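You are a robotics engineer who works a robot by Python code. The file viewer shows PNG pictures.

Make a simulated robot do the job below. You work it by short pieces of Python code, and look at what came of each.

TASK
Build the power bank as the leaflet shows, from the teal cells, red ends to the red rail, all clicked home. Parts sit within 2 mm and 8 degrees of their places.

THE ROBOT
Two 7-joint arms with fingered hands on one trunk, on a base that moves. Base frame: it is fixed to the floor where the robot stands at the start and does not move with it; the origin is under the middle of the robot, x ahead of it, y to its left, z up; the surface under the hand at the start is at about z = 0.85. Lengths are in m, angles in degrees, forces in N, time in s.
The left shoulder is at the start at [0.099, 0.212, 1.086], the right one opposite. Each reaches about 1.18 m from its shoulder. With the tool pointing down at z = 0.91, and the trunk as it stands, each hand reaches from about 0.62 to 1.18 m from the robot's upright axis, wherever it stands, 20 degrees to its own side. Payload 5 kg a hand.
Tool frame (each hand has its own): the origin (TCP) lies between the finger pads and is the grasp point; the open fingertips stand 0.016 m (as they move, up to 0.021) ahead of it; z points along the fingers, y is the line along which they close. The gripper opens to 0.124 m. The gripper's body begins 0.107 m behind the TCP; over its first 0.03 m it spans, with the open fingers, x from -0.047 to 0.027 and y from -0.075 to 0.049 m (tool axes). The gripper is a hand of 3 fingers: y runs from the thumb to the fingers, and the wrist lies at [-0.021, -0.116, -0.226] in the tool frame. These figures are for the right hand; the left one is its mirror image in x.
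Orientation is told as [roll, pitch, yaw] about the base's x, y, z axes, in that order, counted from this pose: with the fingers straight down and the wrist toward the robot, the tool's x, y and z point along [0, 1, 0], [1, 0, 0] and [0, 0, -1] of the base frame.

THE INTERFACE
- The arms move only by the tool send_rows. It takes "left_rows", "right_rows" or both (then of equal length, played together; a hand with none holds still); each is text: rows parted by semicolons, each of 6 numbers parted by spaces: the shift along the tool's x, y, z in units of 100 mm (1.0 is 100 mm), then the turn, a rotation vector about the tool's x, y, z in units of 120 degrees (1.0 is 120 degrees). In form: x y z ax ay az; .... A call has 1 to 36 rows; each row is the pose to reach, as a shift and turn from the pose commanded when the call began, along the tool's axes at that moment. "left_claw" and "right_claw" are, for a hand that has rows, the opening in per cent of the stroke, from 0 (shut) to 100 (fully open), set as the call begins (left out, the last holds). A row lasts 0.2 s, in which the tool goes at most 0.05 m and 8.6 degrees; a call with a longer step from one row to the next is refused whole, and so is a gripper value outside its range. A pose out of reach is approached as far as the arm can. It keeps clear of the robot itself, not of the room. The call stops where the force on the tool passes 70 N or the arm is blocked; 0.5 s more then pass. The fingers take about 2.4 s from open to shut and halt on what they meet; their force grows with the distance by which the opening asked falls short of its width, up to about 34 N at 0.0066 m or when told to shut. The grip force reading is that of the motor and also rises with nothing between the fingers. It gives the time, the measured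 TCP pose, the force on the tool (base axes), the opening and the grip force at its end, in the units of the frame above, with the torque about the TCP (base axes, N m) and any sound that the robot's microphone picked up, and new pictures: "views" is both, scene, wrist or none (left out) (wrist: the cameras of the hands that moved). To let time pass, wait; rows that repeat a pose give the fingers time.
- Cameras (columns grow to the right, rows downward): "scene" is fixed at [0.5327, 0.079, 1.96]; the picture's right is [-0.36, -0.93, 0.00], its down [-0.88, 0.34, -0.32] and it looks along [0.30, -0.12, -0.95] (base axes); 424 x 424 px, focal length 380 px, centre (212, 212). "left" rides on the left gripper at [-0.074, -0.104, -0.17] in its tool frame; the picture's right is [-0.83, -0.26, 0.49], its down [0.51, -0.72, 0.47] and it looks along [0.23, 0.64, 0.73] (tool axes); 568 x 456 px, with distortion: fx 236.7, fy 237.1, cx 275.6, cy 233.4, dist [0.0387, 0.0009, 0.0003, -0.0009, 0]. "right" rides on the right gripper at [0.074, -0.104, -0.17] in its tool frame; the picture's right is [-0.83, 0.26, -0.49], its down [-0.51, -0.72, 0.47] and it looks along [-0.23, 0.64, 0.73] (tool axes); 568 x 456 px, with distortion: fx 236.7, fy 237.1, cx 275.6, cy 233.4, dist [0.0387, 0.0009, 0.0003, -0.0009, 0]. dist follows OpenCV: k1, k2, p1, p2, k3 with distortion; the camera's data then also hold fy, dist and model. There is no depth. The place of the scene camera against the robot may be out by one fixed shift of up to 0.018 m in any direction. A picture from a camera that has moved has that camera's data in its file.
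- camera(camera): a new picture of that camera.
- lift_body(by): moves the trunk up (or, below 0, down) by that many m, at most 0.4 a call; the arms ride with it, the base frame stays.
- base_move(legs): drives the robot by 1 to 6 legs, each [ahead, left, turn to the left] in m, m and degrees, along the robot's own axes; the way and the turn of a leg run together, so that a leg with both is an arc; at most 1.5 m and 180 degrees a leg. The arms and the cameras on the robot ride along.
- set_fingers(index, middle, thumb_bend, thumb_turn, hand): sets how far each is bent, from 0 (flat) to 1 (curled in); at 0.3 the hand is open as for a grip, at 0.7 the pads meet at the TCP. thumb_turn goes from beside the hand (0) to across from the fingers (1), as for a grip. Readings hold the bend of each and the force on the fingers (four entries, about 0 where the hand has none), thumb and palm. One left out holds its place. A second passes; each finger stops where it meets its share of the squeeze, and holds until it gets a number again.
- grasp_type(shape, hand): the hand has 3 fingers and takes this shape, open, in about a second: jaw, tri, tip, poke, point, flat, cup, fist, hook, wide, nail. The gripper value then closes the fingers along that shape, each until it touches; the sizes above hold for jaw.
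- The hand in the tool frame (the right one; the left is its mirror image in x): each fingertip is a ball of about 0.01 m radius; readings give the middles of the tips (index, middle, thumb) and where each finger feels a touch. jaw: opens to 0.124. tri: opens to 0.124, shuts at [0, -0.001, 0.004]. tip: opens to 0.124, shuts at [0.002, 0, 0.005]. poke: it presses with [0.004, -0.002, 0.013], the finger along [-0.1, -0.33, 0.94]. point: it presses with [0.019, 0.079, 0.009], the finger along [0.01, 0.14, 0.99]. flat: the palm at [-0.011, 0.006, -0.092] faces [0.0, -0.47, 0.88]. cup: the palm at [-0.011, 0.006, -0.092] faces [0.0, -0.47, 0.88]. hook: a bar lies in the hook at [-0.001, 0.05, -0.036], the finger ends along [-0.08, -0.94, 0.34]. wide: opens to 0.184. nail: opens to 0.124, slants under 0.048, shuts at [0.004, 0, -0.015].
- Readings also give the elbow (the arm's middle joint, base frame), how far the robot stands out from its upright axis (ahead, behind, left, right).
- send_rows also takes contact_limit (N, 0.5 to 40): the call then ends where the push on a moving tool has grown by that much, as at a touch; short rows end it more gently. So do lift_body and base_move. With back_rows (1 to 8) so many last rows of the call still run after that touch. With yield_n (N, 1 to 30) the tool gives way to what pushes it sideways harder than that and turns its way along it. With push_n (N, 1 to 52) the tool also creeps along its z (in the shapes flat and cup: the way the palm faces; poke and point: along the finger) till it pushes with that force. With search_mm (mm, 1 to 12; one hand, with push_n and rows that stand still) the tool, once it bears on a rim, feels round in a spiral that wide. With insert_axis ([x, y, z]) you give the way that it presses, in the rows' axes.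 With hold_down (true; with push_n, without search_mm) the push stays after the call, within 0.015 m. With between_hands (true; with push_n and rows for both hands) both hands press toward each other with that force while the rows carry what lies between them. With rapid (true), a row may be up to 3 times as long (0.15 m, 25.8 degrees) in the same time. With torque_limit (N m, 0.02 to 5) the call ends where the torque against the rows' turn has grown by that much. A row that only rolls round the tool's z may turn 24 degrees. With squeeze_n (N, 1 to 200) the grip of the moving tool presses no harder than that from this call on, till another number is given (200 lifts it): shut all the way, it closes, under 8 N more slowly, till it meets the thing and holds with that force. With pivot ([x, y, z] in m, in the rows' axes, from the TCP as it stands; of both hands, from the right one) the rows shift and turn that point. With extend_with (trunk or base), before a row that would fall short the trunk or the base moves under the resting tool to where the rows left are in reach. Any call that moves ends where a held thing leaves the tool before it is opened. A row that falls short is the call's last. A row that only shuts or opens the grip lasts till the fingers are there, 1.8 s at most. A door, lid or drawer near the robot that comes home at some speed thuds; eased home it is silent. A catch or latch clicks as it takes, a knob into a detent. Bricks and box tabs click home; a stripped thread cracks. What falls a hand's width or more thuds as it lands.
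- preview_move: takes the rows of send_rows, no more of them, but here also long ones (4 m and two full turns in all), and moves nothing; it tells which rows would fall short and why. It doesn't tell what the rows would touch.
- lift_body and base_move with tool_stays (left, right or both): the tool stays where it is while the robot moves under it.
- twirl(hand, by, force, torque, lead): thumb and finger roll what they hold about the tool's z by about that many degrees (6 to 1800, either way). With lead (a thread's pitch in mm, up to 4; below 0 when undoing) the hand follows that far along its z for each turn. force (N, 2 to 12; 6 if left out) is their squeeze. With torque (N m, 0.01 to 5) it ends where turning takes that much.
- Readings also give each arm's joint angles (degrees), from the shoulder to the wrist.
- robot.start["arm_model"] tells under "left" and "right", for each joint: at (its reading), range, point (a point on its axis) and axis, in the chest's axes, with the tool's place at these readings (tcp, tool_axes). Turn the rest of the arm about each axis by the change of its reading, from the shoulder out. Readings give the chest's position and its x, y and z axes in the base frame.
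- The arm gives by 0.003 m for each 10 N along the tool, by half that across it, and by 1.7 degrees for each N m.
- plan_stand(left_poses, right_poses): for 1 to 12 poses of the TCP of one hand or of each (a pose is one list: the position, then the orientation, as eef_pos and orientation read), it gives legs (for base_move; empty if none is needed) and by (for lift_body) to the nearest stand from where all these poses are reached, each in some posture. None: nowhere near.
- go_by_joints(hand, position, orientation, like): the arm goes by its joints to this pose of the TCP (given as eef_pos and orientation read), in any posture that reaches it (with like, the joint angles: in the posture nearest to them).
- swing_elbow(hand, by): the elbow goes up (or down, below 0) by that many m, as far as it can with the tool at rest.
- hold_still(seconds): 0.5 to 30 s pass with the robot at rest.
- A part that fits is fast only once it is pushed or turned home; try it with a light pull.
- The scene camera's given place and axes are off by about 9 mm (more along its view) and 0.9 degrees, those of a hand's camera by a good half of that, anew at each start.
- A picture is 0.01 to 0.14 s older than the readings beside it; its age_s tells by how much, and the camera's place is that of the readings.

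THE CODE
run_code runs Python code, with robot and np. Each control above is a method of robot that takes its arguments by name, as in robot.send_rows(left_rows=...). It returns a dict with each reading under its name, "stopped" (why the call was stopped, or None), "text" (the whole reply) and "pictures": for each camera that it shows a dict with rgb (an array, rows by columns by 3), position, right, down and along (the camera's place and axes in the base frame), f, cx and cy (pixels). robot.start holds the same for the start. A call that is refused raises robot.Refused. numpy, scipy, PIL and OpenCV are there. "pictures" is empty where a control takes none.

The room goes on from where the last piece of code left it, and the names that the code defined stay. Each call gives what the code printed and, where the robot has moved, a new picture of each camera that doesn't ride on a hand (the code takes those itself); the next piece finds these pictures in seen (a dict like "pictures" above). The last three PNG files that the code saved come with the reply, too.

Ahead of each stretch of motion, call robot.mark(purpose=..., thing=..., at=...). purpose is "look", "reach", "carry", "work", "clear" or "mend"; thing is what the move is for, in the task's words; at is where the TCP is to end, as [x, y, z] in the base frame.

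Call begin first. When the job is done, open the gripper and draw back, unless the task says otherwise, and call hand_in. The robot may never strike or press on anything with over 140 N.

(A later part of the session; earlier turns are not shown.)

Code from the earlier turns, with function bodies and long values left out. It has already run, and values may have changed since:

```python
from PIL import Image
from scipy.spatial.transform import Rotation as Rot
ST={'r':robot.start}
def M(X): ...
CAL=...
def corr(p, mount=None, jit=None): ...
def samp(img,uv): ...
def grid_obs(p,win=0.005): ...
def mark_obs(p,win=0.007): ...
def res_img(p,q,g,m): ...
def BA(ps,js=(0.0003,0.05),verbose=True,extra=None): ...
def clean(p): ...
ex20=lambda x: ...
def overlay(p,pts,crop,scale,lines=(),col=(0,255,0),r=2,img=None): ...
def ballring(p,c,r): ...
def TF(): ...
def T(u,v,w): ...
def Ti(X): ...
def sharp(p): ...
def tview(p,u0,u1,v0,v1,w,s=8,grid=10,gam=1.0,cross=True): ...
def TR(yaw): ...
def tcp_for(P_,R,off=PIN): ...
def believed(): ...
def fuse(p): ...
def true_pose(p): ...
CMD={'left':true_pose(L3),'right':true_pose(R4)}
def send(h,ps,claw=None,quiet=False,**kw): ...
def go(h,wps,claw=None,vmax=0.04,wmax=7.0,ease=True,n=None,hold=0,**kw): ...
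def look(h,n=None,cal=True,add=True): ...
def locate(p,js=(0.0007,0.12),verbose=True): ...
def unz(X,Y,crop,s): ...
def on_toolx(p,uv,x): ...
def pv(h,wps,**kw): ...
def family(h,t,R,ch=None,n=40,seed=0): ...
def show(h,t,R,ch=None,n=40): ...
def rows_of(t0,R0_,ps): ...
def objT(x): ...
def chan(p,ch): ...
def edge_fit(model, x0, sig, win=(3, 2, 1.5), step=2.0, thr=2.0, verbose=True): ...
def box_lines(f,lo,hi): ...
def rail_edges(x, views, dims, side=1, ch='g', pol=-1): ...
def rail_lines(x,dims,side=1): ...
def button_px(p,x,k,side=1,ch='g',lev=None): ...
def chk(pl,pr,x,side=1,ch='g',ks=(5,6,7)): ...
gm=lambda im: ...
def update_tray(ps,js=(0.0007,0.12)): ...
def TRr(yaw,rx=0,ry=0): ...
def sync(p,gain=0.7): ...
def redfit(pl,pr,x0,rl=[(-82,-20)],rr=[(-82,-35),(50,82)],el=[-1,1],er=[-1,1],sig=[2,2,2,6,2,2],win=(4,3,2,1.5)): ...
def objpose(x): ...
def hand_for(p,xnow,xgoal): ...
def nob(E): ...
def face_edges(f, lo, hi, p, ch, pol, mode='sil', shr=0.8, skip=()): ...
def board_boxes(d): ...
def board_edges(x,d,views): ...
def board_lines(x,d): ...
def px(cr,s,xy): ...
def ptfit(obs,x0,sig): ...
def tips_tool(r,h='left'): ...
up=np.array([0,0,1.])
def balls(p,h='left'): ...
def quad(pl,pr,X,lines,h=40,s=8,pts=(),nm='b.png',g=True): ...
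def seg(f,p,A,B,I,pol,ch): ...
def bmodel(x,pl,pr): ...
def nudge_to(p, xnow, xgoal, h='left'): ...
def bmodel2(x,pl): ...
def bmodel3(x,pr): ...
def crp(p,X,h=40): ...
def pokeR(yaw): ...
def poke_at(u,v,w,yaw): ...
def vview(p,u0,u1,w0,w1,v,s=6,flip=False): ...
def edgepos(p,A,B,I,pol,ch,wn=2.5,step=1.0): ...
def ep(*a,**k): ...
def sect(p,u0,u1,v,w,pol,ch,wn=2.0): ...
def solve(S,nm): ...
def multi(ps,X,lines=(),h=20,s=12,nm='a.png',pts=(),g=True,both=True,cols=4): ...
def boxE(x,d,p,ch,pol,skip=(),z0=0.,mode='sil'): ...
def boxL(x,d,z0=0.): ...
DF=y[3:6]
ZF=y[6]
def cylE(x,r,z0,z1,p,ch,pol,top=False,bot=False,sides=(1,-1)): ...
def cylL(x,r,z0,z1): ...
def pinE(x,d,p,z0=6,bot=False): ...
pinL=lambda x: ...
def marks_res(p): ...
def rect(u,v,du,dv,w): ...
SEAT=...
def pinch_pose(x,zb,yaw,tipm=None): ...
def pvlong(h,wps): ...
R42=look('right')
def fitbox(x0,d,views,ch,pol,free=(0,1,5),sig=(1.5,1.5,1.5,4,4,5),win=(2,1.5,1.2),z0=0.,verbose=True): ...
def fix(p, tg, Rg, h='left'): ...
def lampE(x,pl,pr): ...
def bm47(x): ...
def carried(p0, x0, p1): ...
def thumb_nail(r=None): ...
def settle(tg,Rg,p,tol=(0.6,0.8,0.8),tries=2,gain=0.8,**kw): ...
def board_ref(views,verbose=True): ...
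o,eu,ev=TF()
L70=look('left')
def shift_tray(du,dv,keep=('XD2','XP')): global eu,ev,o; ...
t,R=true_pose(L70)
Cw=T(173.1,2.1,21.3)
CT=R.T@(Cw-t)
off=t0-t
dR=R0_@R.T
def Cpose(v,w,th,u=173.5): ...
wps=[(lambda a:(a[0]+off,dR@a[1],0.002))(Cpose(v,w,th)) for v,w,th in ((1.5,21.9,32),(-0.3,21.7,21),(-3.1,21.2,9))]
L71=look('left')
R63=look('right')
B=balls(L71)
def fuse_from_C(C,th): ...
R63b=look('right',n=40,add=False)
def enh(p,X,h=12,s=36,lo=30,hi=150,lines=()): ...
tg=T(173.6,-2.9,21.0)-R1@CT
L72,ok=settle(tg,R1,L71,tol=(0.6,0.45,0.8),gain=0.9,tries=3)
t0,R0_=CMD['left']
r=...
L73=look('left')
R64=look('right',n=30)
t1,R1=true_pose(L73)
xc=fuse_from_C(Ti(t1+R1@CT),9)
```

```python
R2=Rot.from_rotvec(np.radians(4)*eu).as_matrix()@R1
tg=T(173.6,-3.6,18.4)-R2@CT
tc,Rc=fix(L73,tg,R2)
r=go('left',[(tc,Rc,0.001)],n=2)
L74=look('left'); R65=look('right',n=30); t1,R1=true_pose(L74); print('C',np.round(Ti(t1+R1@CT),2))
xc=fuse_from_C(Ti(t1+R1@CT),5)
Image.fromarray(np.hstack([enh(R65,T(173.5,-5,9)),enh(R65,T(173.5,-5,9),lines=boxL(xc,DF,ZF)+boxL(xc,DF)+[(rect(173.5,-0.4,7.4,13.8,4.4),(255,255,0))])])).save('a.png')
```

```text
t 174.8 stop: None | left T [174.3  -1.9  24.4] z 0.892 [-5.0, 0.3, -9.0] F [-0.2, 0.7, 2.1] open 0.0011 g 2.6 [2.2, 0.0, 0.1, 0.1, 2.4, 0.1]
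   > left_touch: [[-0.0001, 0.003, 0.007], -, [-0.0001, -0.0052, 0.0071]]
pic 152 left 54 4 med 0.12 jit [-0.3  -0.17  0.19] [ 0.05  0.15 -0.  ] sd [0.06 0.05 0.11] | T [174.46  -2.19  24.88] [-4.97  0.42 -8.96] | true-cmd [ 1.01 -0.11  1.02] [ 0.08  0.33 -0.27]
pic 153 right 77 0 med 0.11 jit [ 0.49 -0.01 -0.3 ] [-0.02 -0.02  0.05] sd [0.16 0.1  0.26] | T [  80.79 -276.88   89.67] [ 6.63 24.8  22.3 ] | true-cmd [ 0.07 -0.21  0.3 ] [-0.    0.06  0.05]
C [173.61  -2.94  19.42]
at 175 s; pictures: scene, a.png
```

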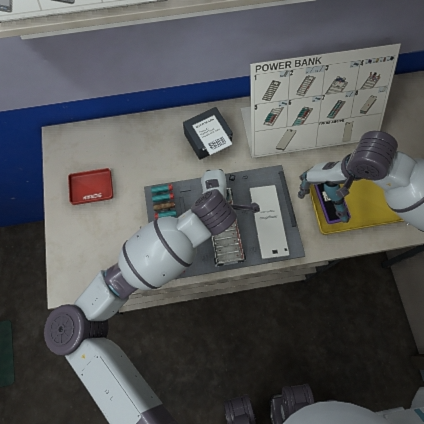

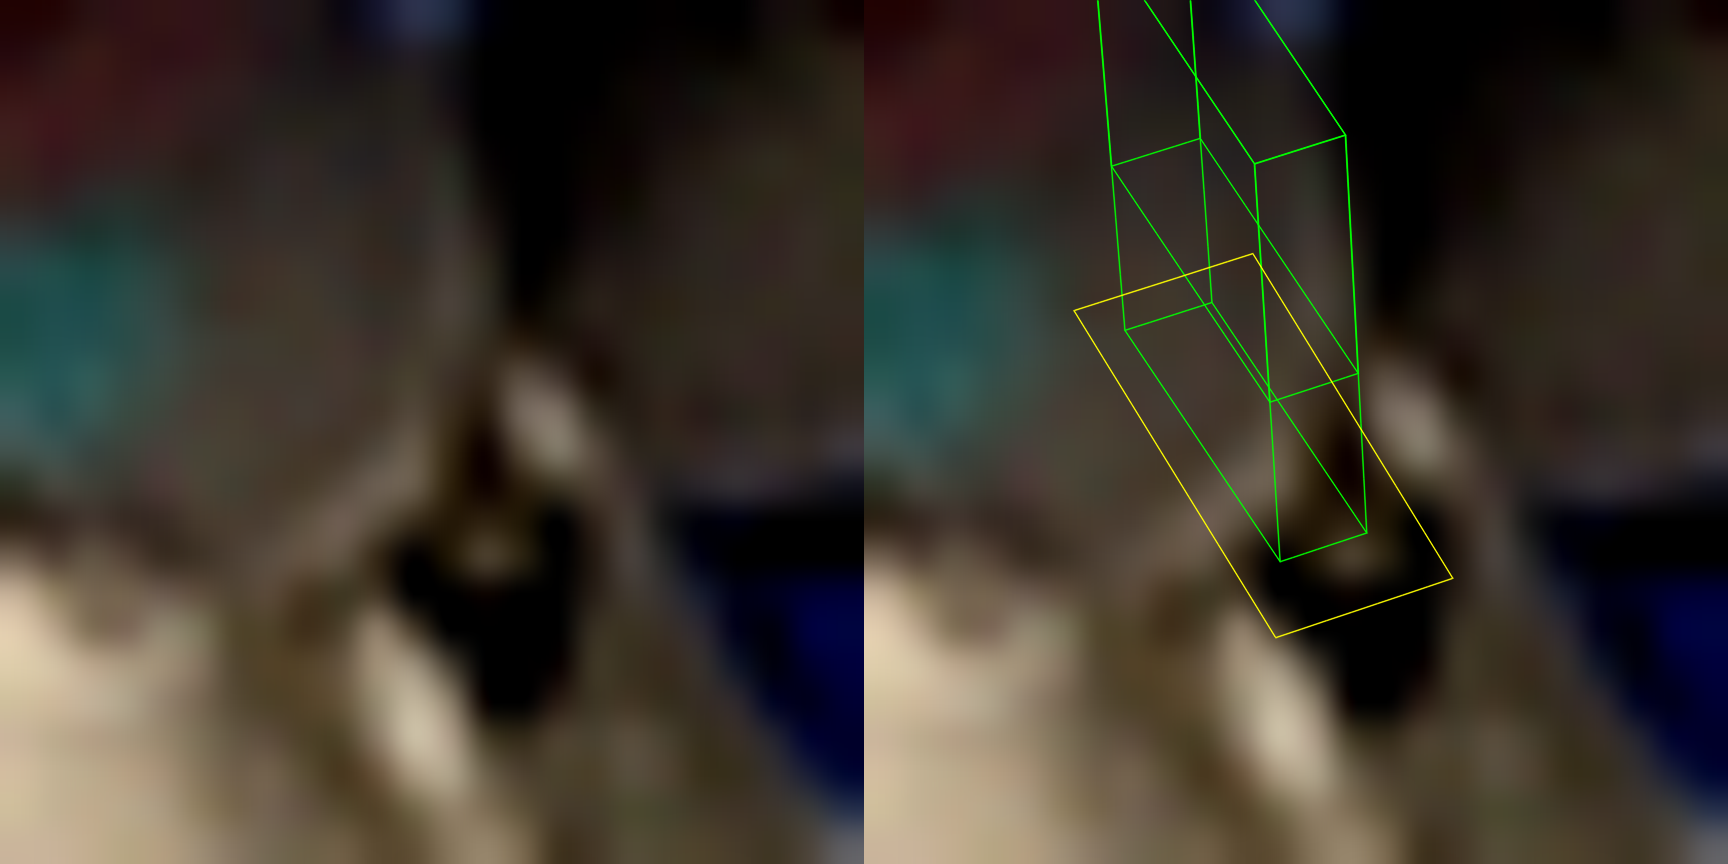

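```python
sync(L74,0.8); t0,R0_=CMD['left']
robot.mark(purpose='clear',thing='purple fuse',at=list(map(float,T(174.5,0,44))))
r=go('left',[(t0+up*0.003,R0_,0.002),(t0+up*0.016,R0_,0.008),(T(174.5,0,44),TR(-88))],claw=9,wmax=8)
L75=look('left'); R66=look('right')
multi([L75,R66],T(173.5,0,10),boxL(SEAT['fuse'],DF,ZF)+[(rect(173.5,-0.4,7.4,13.8,4.4),(255,255,0))],h=22,s=14,nm='a.png')
```

```text
t 178.5 stop: None | left T [174.2   0.   42.1] z 0.9097 [0.3, -0.1, -98.3] F [0.7, 0.1, 0.5] open 0.011 g 0.1 [0.0, 0.0, 0.0, 0.0, 0.0, 0.1]
pic 154 left 68 7 med 0.10 jit [ 0.06  0.5  -0.01] [-0.01  0.    0.01] sd [0.06 0.06 0.11] | T [174.52  -0.33  42.23] [  0.34  -0.15 -98.31] | true-cmd [ 0.02 -0.33 -1.77] [-0.2  -0.31  0.11]
pic 155 right 85 0 med 0.11 jit [ 0.39 -0.21 -0.55] [ 0.   -0.04  0.06] sd [0.16 0.09 0.26] | T [  80.82 -277.13   89.28] [ 6.65 24.78 22.32] | true-cmd [ 0.11 -0.47 -0.1 ] [0.02 0.04 0.06]
at 179 s; pictures: scene, a.png
```

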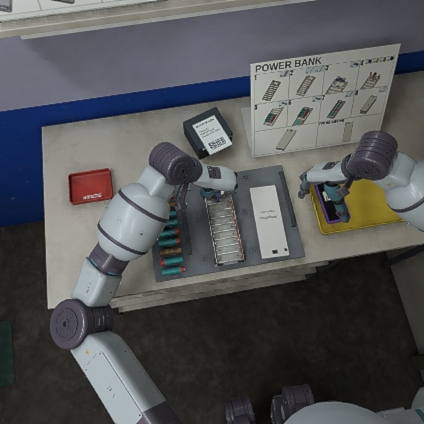

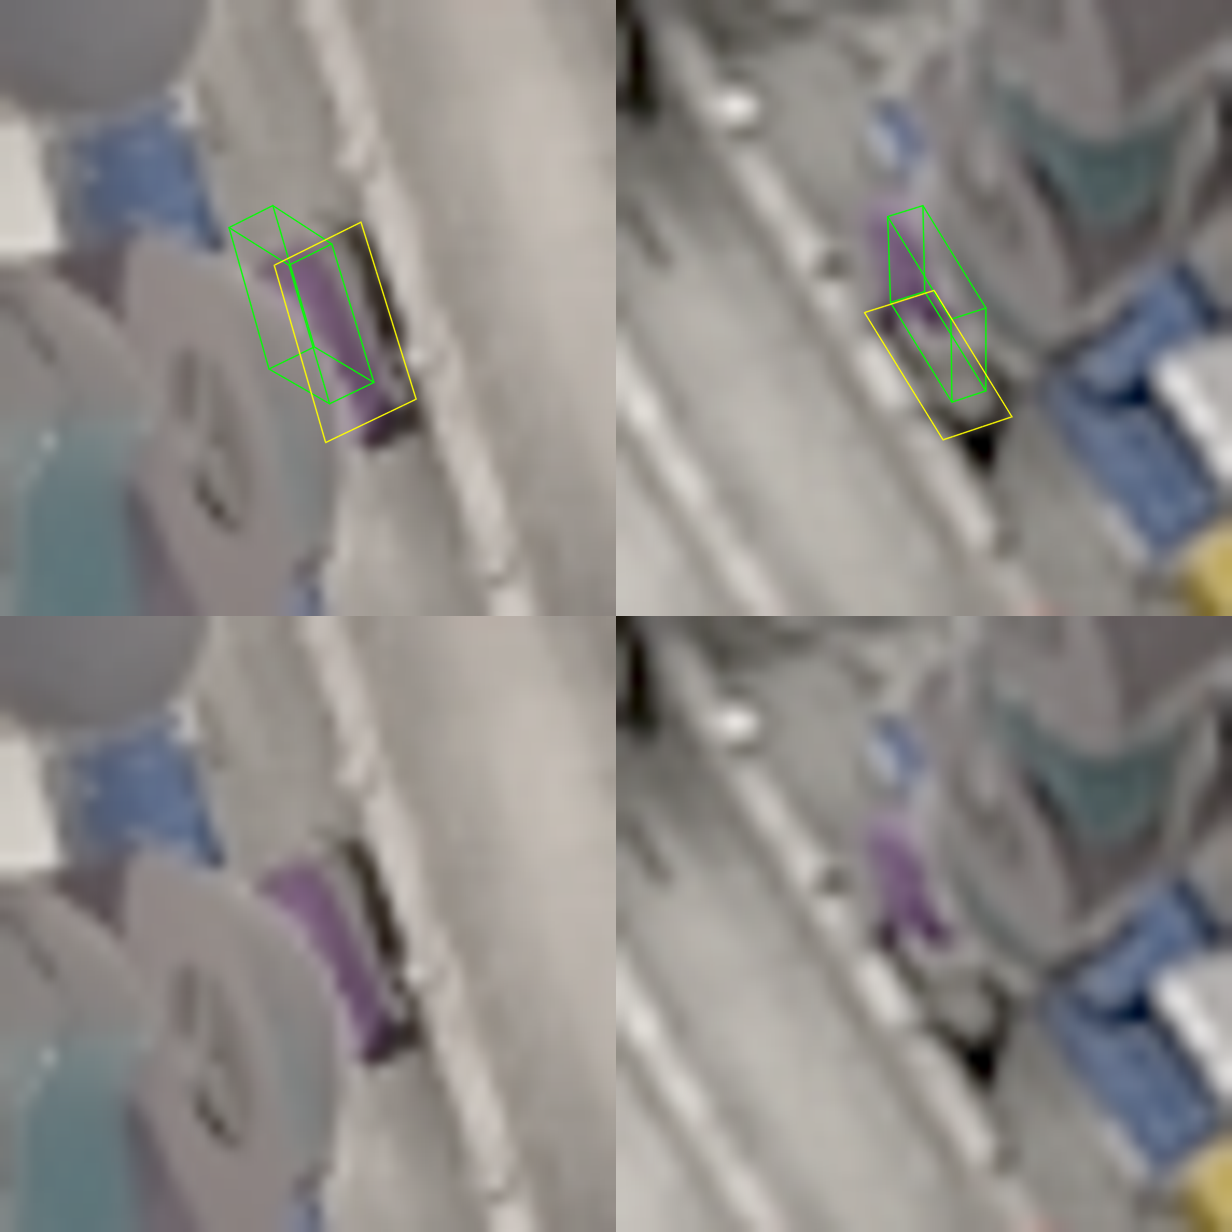

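```python
def fuse_from_B(Bv,Bw,th,u=173.5):
    x=np.array([0,0,0,-th,0,0.]); Rm=Rot.from_euler('x',-th,degrees=True).as_matrix(); x[:3]=np.array([u,Bv,Bw])-Rm@[0,DF[1]/2,0]; return x
R66=look('right',n=40,add=False)
cands=[fuse_from_B(-0.8,0,46),fuse_from_B(3.0,0,30),fuse_from_B(4.5,0,20)]
row1=[enh(L75,T(173.5,2,9),h=14,s=15,hi=200)]+[enh(L75,T(173.5,2,9),h=14,s=15,hi=200,lines=boxL(x,DF,ZF)+boxL(x,DF)) for x in cands]
row2=[enh(R66,T(173.5,0,10),h=14,s=15,hi=200)]+[enh(R66,T(173.5,0,10),h=14,s=15,hi=200,lines=boxL(x,DF,ZF)+boxL(x,DF)) for x in cands]
Image.fromarray(np.vstack([np.hstack(row1),np.hstack(row2)])).save('a.png')
```

```text
pic 156 right 86 0 med 0.12 jit [ 0.31 -0.2  -0.65] [ 0.01 -0.07  0.06] sd [0.16 0.09 0.25] | T [  80.74 -277.14   89.17] [ 6.64 24.74 22.32] | true-cmd [ 0.02 -0.47 -0.2 ] [0.03 0.   0.06]
at 179 s; pictures: a.png
```

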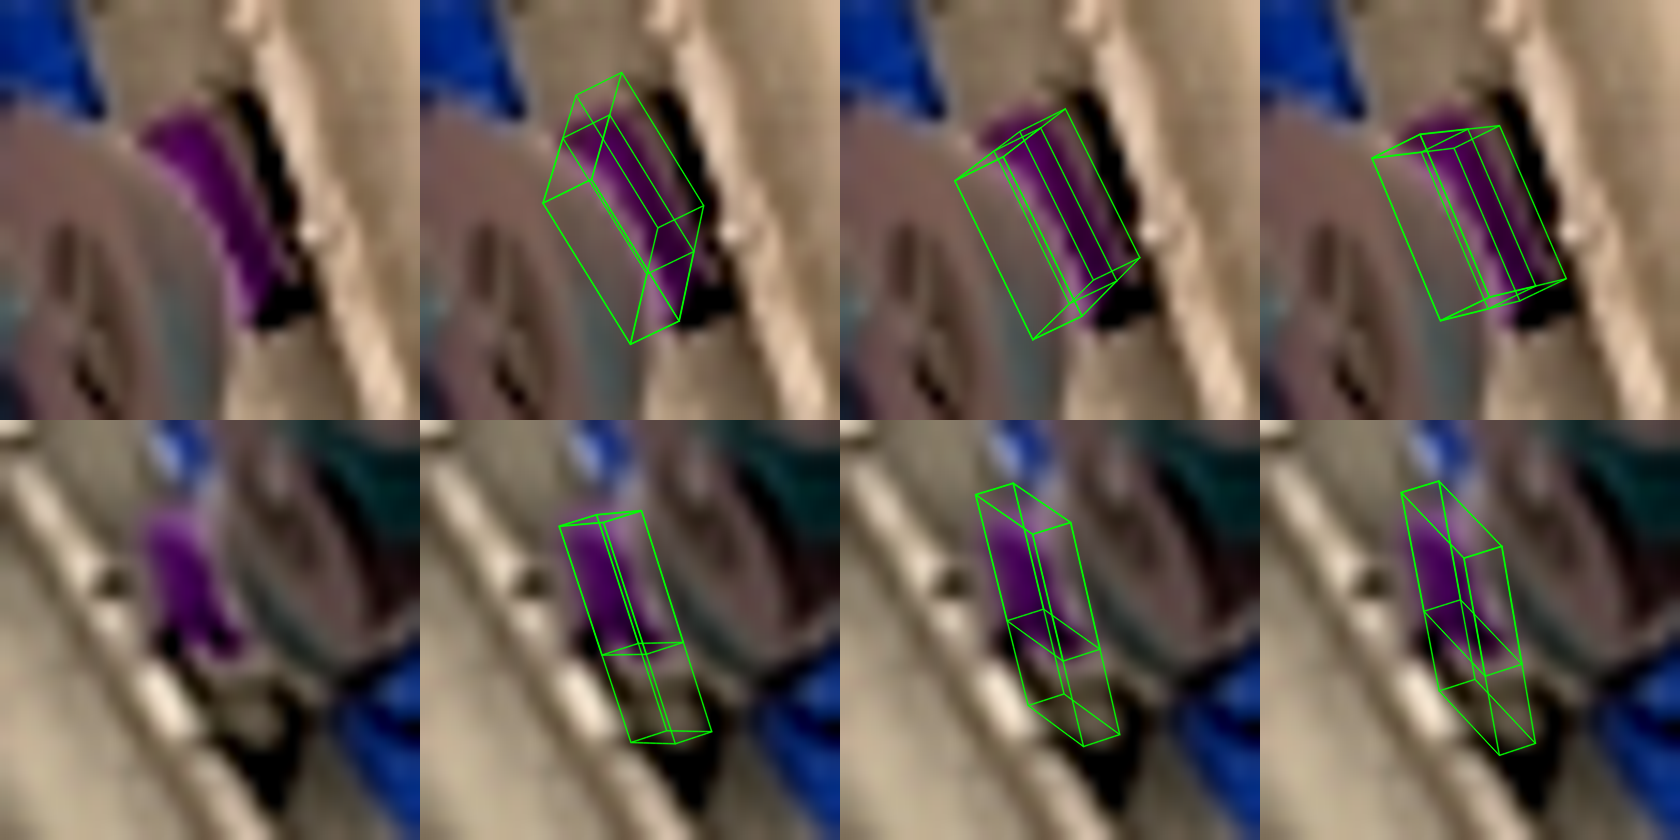

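```python
def fuseE(x,pl,pr):
    f=objT(x); a_,b_,h_=DF[0]/2,DF[1]/2,DF[2]
    return [seg(f,pl,(-a_,-b_+1,ZF),(-a_,b_-2,ZF),(0,0,1),1,'pur'),seg(f,pl,(-a_+.5,-b_,ZF),(a_-.5,-b_,ZF),(0,0,1),1,'pur'),
            seg(f,pl,(-a_,-b_+1,h_),(-a_,b_-1,h_),(1,0,0.5),1,'g'),seg(f,pl,(-a_,b_,ZF+3),(-a_,b_,h_-1),(0,-1,0),1,'pur'),
            seg(f,pr,(-a_+.5,-b_,ZF),(a_-.5,-b_,ZF),(0,0,1),1,'pur'),seg(f,pr,(-a_,b_,ZF+2),(-a_,b_,h_-1),(1,0,0),1,'pur'),seg(f,pr,(-a_+.3,b_,h_),(a_-1,b_,h_),(0,0,-1),1,'pur')]
res=[]
for x0_ in (fuse_from_B(1.0,0,38),fuse_from_B(3,0,30),fuse_from_B(-0.5,0,45)):
    res.append(edge_fit(lambda x:fuseE(x,L75,R66),x0_,[0.7,3,1.5,15,4,4],win=(2.5,2,1.5,1.2),step=1.0))
    f=objT(res[-1]); print([np.round(Ti(f((0,s*DF[1]/2,z))),1).tolist() for z in (0,DF[2]) for s in (-1,1)])
row1=[enh(L75,T(173.5,2,9),h=14,s=15,hi=200)]+[enh(L75,T(173.5,2,9),h=14,s=15,hi=200,lines=boxL(x,DF,ZF)+boxL(x,DF)) for x in res]
row2=[enh(R66,T(173.5,0,10),h=14,s=15,hi=200)]+[enh(R66,T(173.5,0,10),h=14,s=15,hi=200,lines=boxL(x,DF,ZF)+boxL(x,DF)) for x in res]
Image.fromarray(np.vstack([np.hstack(row1),np.hstack(row2)])).save('a.png')
```

```text
x [173.38  -4.28   3.55 -43.08  -4.09  -0.97] 
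sd [0.17 0.19 0.24 1.53 1.02 1.  ]
154:8/-0.02 154:3/-0.03 154:9/-0.09 154:2/-0.41 156:2/-0.00 156:6/0.14 156:2/-0.06
[[173.0, -8.2, 7.2], [173.7, -0.4, -0.1], [172.4, 2.5, 18.6], [173.1, 10.3, 11.2]]
x [173.4   -4.24   3.46 -42.55  -4.    -0.88] 
sd [0.17 0.2  0.23 1.53 1.02 1.01]
154:8/-0.02 154:3/-0.04 154:9/-0.09 154:2/-0.43 156:2/0.02 156:6/0.14 156:2/-0.05
[[173.1, -8.2, 7.1], [173.7, -0.3, -0.2], [172.4, 2.3, 18.5], [173.1, 10.3, 11.3]]
x [173.38  -4.28   3.53 -42.98  -4.08  -0.95] 
sd [0.17 0.19 0.24 1.54 1.02 1.01]
154:8/-0.02 154:3/-0.03 154:9/-0.09 154:2/-0.42 156:2/-0.03 156:6/0.14 156:2/-0.07
[[173.1, -8.2, 7.2], [173.7, -0.4, -0.1], [172.4, 2.4, 18.6], [173.1, 10.3, 11.2]]
at 179 s; pictures: a.png
```

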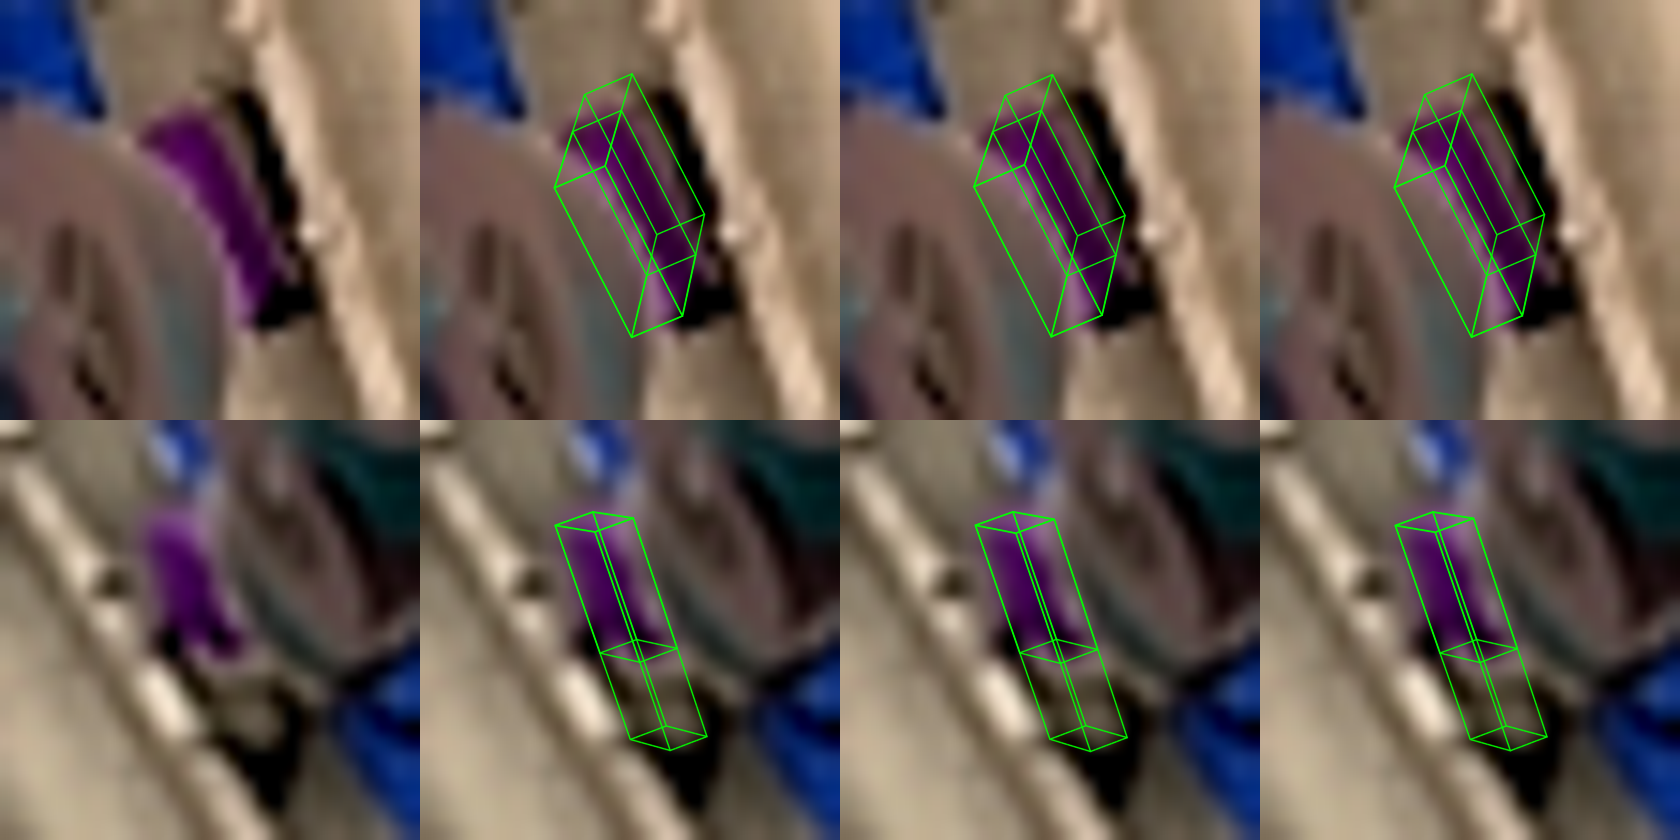

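```python
xf=res[0]; Cw=objT(xf)((0,-DF[1]/2,DF[2]))+0.5*eu/1000; print(np.round(Ti(Cw),2))
Rg=TRr(2,rx=-50); tg=Cw-Rg@CT
sync(L75,0.7)
robot.mark(purpose='mend',thing='purple fuse',at=list(map(float,tg)))
wps=[(tg+up*0.022,Rg),(tg+up*0.009,Rg,0.007)]
pv('left',wps,wmax=8)
r=go('left',wps,claw=6,wmax=8)
L76=look('left'); R67=look('right'); B=balls(L76); print(np.round(Ti(B),1))
tc,Rc=fix(L76,tg,Rg)
r=go('left',[(tc+up*0.005,Rc,0.004),(tc,Rc,0.002)],contact_limit=2.5)
L77=look('left'); R68=look('right'); t,R=true_pose(L77); print('C-to-be',np.round(Ti(t+R@CT),2),np.round(Ti(balls(L77)),1))
multi([L77,R68],T(173.5,0,14),boxL(xf,DF,ZF)+boxL(xf,DF),h=24,s=13,nm='a.png',pts=[t+R@CT])
```

```text
[172.92   2.45  18.56]
16 every row is in reach
t 182.2 stop: None | left T [172.6   7.5  30.5] z 0.8981 [-49.8, 1.6, -9.1] F [0.0, -0.4, -0.1] open 0.0085 g 0.0 [0.0, 0.0, 0.1, 0.0, 0.0, 0.0]
pic 157 left 53 5 med 0.14 jit [ 0.67 -0.    0.2 ] [-0.1  -0.11  0.06] sd [0.06 0.07 0.16] | T [173.79   7.71  30.63] [-49.81   1.5   -9.05] | true-cmd [ 0.04  0.86 -0.26] [ 0.17 -0.06  0.08]
pic 158 right 89 0 med 0.12 jit [ 0.45 -0.1  -0.54] [ 0.02 -0.04  0.06] sd [0.14 0.09 0.24] | T [  80.78 -277.06   89.43] [ 6.67 24.76 22.32] | true-cmd [ 0.06 -0.39  0.05] [0.05 0.04 0.05]
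[[189.2   2.1  28.3]
 [170.6  59.3  55.7]
 [159.9   4.2  27.9]]
t 183.7 stop: None | left T [174.2   5.8  22.4] z 0.89 [-50.2, 1.7, -9.1] F [-0.9, -0.2, 0.1] open 0.0084 g 0.1 [0.0, 0.0, 0.0, 0.0, 0.7, 0.0]
   > left_touch: [-, -, [0.0072, -0.0091, 0.0058]]
pic 159 left 56 5 med 0.13 jit [-0.45  0.2   0.21] [-0.05 -0.13  0.07] sd [0.05 0.06 0.14] | T [173.52   6.27  21.75] [-50.23   1.58  -9.06] | true-cmd [-0.19  0.29 -0.4 ] [-0.07  0.03  0.17]
pic 160 right 86 0 med 0.12 jit [ 0.33 -0.17 -0.69] [ 0.05 -0.06  0.05] sd [0.14 0.09 0.24] | T [  80.78 -277.13   89.23] [ 6.69 24.72 22.33] | true-cmd [ 0.06 -0.47 -0.14] [0.08 0.01 0.05]
C-to-be [172.69   1.87  18.44] [[188.9   0.6  19.5]
 [170.4  58.   46.5]
 [159.6   2.8  19.1]]
at 184 s; pictures: scene, a.png
```

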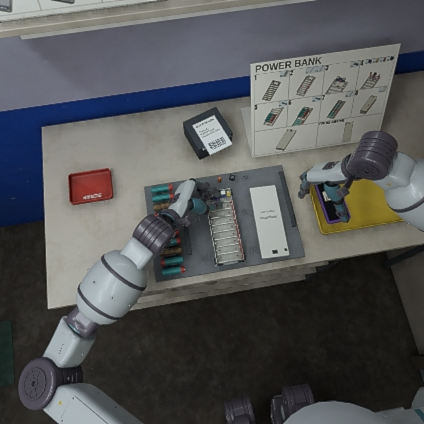

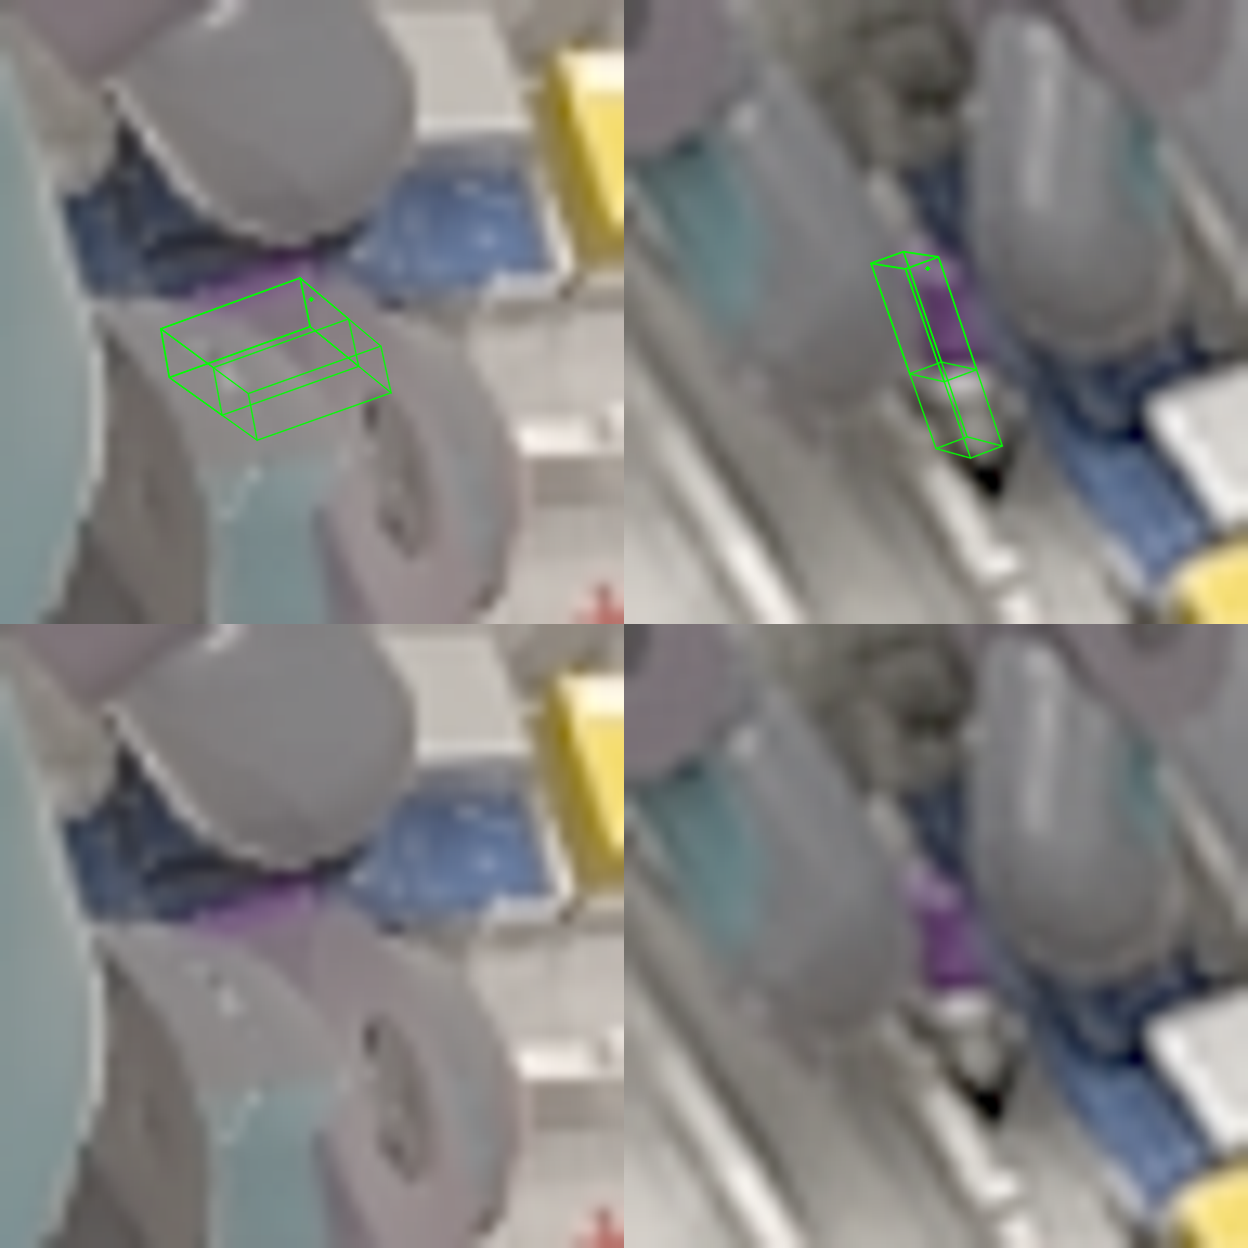

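```python
t0,R0_=CMD['left']
r=send('left',[(t0+(0.8*eu+0.5*ev+0.2*up)/1000,R0_)],quiet=True)
L78=look('left'); t,R=true_pose(L78); Cg=Ti(t+R@CT); print('C-to-be',np.round(Cg,2))
if abs(Cg[1]-2.5)<0.9 and Cg[2]<19.3:
    r=send('left',[CMD['left']],claw=0,squeeze_n=8); print(r['left_fingertips'])
    L79=look('left'); R69=look('right'); t,R=true_pose(L79); print('C',np.round(Ti(t+R@CT),2),np.round(Ti(balls(L79)),1))
    multi([L79,R69],T(173.5,0,14),boxL(xf,DF,ZF)+boxL(xf,DF),h=24,s=13,nm='a.png',pts=[t+R@CT])
```

```text
pic 161 left 52 5 med 0.13 jit [0.72 0.33 0.38] [-0.07 -0.18  0.06] sd [0.05 0.07 0.15] | T [174.36   6.92  22.17] [-50.26   1.63  -9.07] | true-cmd [-0.15  0.43 -0.18] [-0.09  0.08  0.16]
C-to-be [173.53   2.51  18.86]
t 185.3 stop: None | left T [173.6   6.6  22.5] z 0.8901 [-50.1, 1.9, -9.1] F [-1.7, -0.5, 1.4] open 0.0023 g 3.3 [1.8, 0.1, 0.0, 0.1, 3.2, 0.0]
   > left_mean force: [-0.46, 0.19, 0.63]
   > left_touch: [[-0.0007, 0.0008, 0.0046], -, [0.0032, -0.0063, 0.0062]]
   > right_mean force: [-0.21, -0.28, 0.04]
[[-0.0034, 0.0087, 0.0059], [0.0133, -0.0047, -0.0596], [-0.0008, -0.0129, 0.0037]]
pic 162 left 55 5 med 0.15 jit [0.66 0.28 0.36] [-0.06 -0.21  0.07] sd [0.05 0.07 0.15] | T [174.08   6.82  22.51] [-50.24   1.59  -9.05] | true-cmd [-0.43  0.34  0.16] [-0.08  0.05  0.18]
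pic 163 right 90 0 med 0.12 jit [ 0.48 -0.18 -0.61] [ 0.03 -0.02  0.06] sd [0.15 0.09 0.24] | T [  80.83 -277.13   89.36] [ 6.69 24.77 22.33] | true-cmd [ 0.12 -0.47 -0.02] [0.06 0.05 0.06]
C [173.26   2.41  19.2 ] [[184.4   0.3  20.1]
 [170.3  61.   49.5]
 [162.7   3.1  20.1]]
at 185 s; pictures: scene, a.png
```

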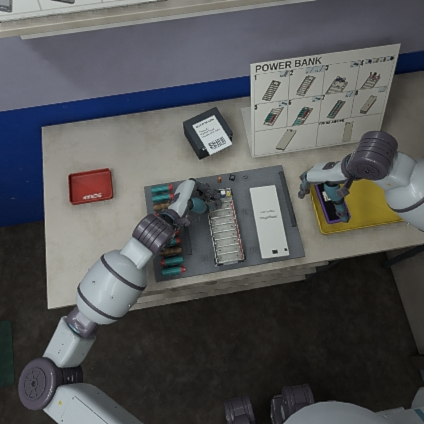

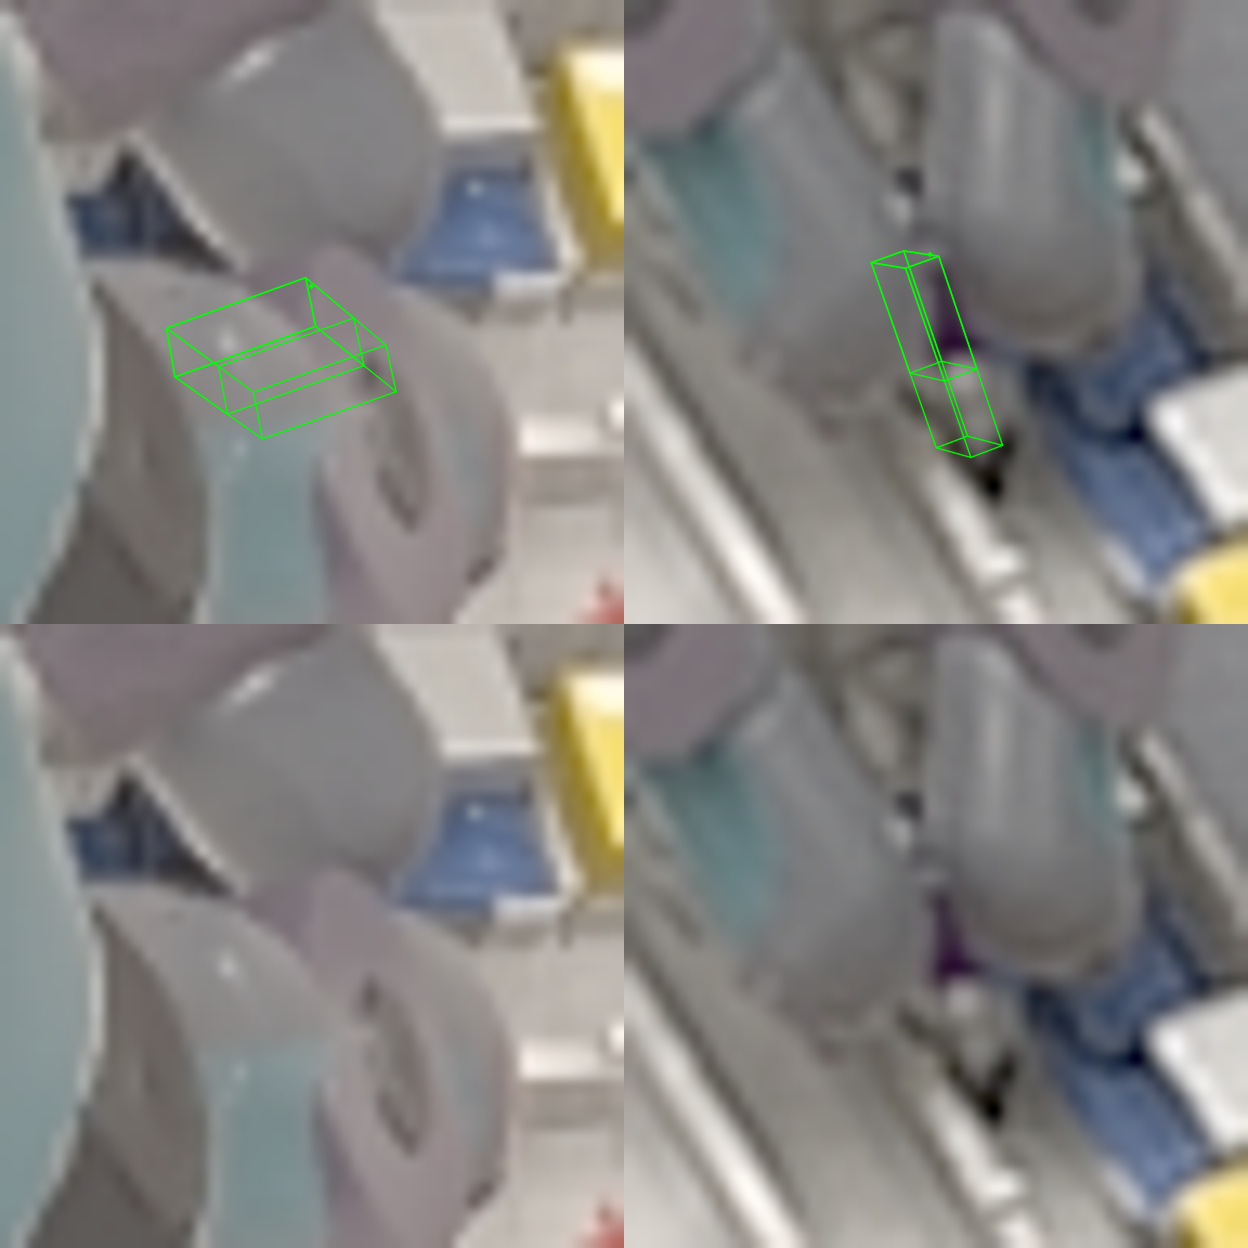

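```python
t,R=true_pose(L79); t0,R0_=CMD['left']; off=t0-t; dR=R0_@R.T
def Cpose(v,w,rot,u=173.6):
    Rr=Rot.from_rotvec(np.radians(rot)*eu).as_matrix()@R; return T(u,v,w)-Rr@CT,Rr
wps=[(lambda a:(a[0]+off,dR@a[1],0.0015))(Cpose(v,w,rot)) for v,w,rot in ((2.6,21.0,5),(1.7,21.1,21),(-0.6,20.8,34),(-2.8,20.4,45),(-4.2,20.2,53))]
r=go('left',wps,wmax=4); print(r['left_fingertips'])
L80=look('left'); R70=look('right',n=30); t1,R1=true_pose(L80); Cn=Ti(t1+R1@CT); print('C',np.round(Cn,2),np.round(Ti(balls(L80)),1))
xc=fuse_from_C(Cn,5)
Image.fromarray(np.hstack([enh(R70,T(173.5,-5,9),h=18,s=24),enh(R70,T(173.5,-5,9),h=18,s=24,lines=boxL(xc,DF,ZF)+boxL(xc,DF)+[(rect(173.5,-0.4,7.4,13.8,5.5),(255,255,0))])])).save('a.png')
```

```text
t 188.8 stop: None | left T [175.2  -3.   24.6] z 0.8922 [3.1, 0.0, -8.3] F [0.5, -0.9, 0.5] open 0.0 g 3.3 [3.1, 0.0, 0.0, 0.1, 3.6, 0.1]
   > left_touch: [[-0.0011, 0.0007, 0.0059], -, [-0.0008, -0.0051, 0.0072]]
[[-0.0036, 0.0084, 0.0065], [0.0129, -0.004, -0.0665], [-0.0001, -0.0134, 0.0038]]
pic 164 left 50 4 med 0.10 jit [-0.16 -1.01  1.  ] [-0.02  0.07 -0.03] sd [0.06 0.05 0.1 ] | T [174.99  -4.54  26.03] [ 3.    0.03 -8.33] | true-cmd [ 0.14 -0.01  0.47] [0.2  0.17 0.17]
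pic 165 right 75 0 med 0.11 jit [ 0.46 -0.08 -0.34] [-0.03 -0.01  0.05] sd [0.17 0.1  0.26] | T [  80.71 -276.92   89.68] [ 6.63 24.81 22.3 ] | true-cmd [-0.01 -0.25  0.31] [-0.01  0.07  0.05]
C [174.15  -4.53  20.52] [[185.   -6.7  18.7]
 [172.2   5.5  92.5]
 [163.1  -4.1  21.6]]
at 189 s; pictures: scene, a.png
```

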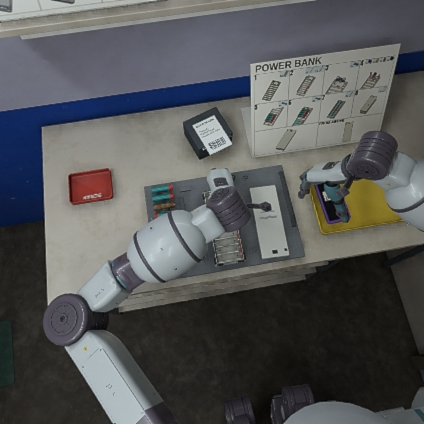

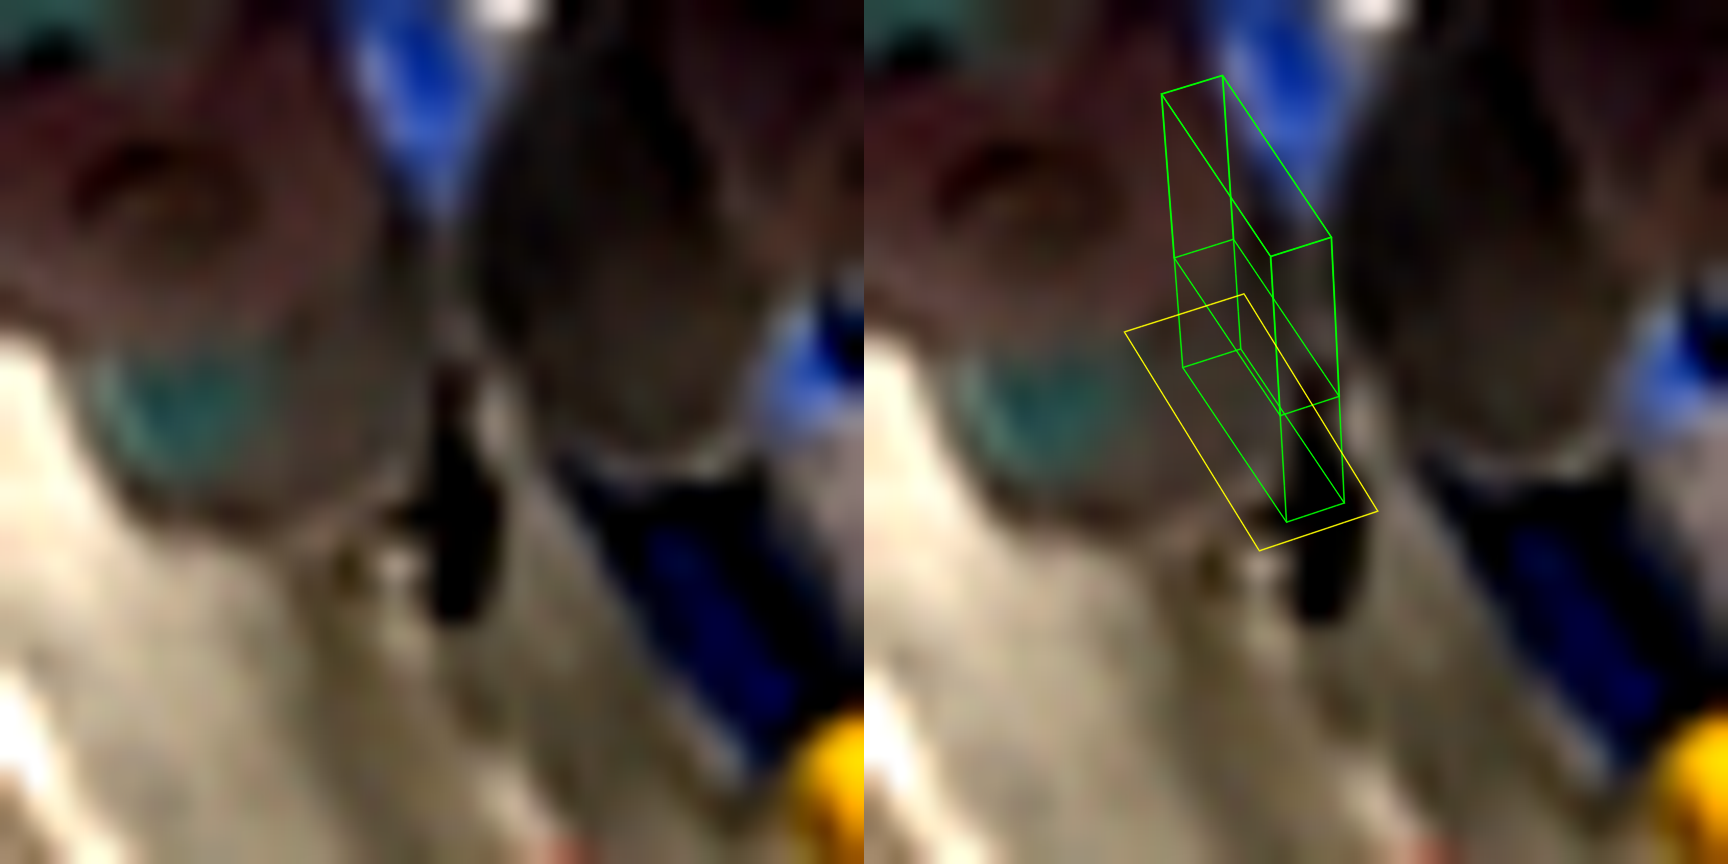

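```python
R70=look('right',n=60,add=False)
L_=boxL(xc,DF,ZF)+boxL(xc,DF)+[(rect(173.5,-0.4,7.4,13.8,5.5),(255,255,0))]
Image.fromarray(np.vstack([np.hstack([enh(R70,T(173.5,-5,9),h=10,s=28,lo=0,hi=110),enh(R70,T(173.5,-5,9),h=10,s=28,lo=0,hi=110,lines=L_),enh(R64,T(173.5,-5,9),h=10,s=28,lo=0,hi=110)]),
 np.hstack([enh(L80,T(173.5,-0,12),h=20,s=14,lo=0,hi=130),enh(L80,T(173.5,0,12),h=20,s=14,lo=0,hi=130,lines=L_),enh(R42,T(173.5-.55,-5.25,9),h=10,s=28,lo=0,hi=170)])])).save('a.png')
print(ST['r']['left_bend'],ST['r']['left_torque'])
```

```text
pic 166 right 74 0 med 0.10 jit [ 0.51 -0.09 -0.35] [-0.02  0.01  0.06] sd [0.17 0.1  0.26] | T [  80.76 -276.92   89.67] [ 6.64 24.82 22.31] | true-cmd [ 0.04 -0.25  0.3 ] [-0.    0.08  0.05]
[0.69, 0.98, 0.69, 1.0] [-0.03, 0.03, -0.02]
at 189 s; pictures: a.png
```

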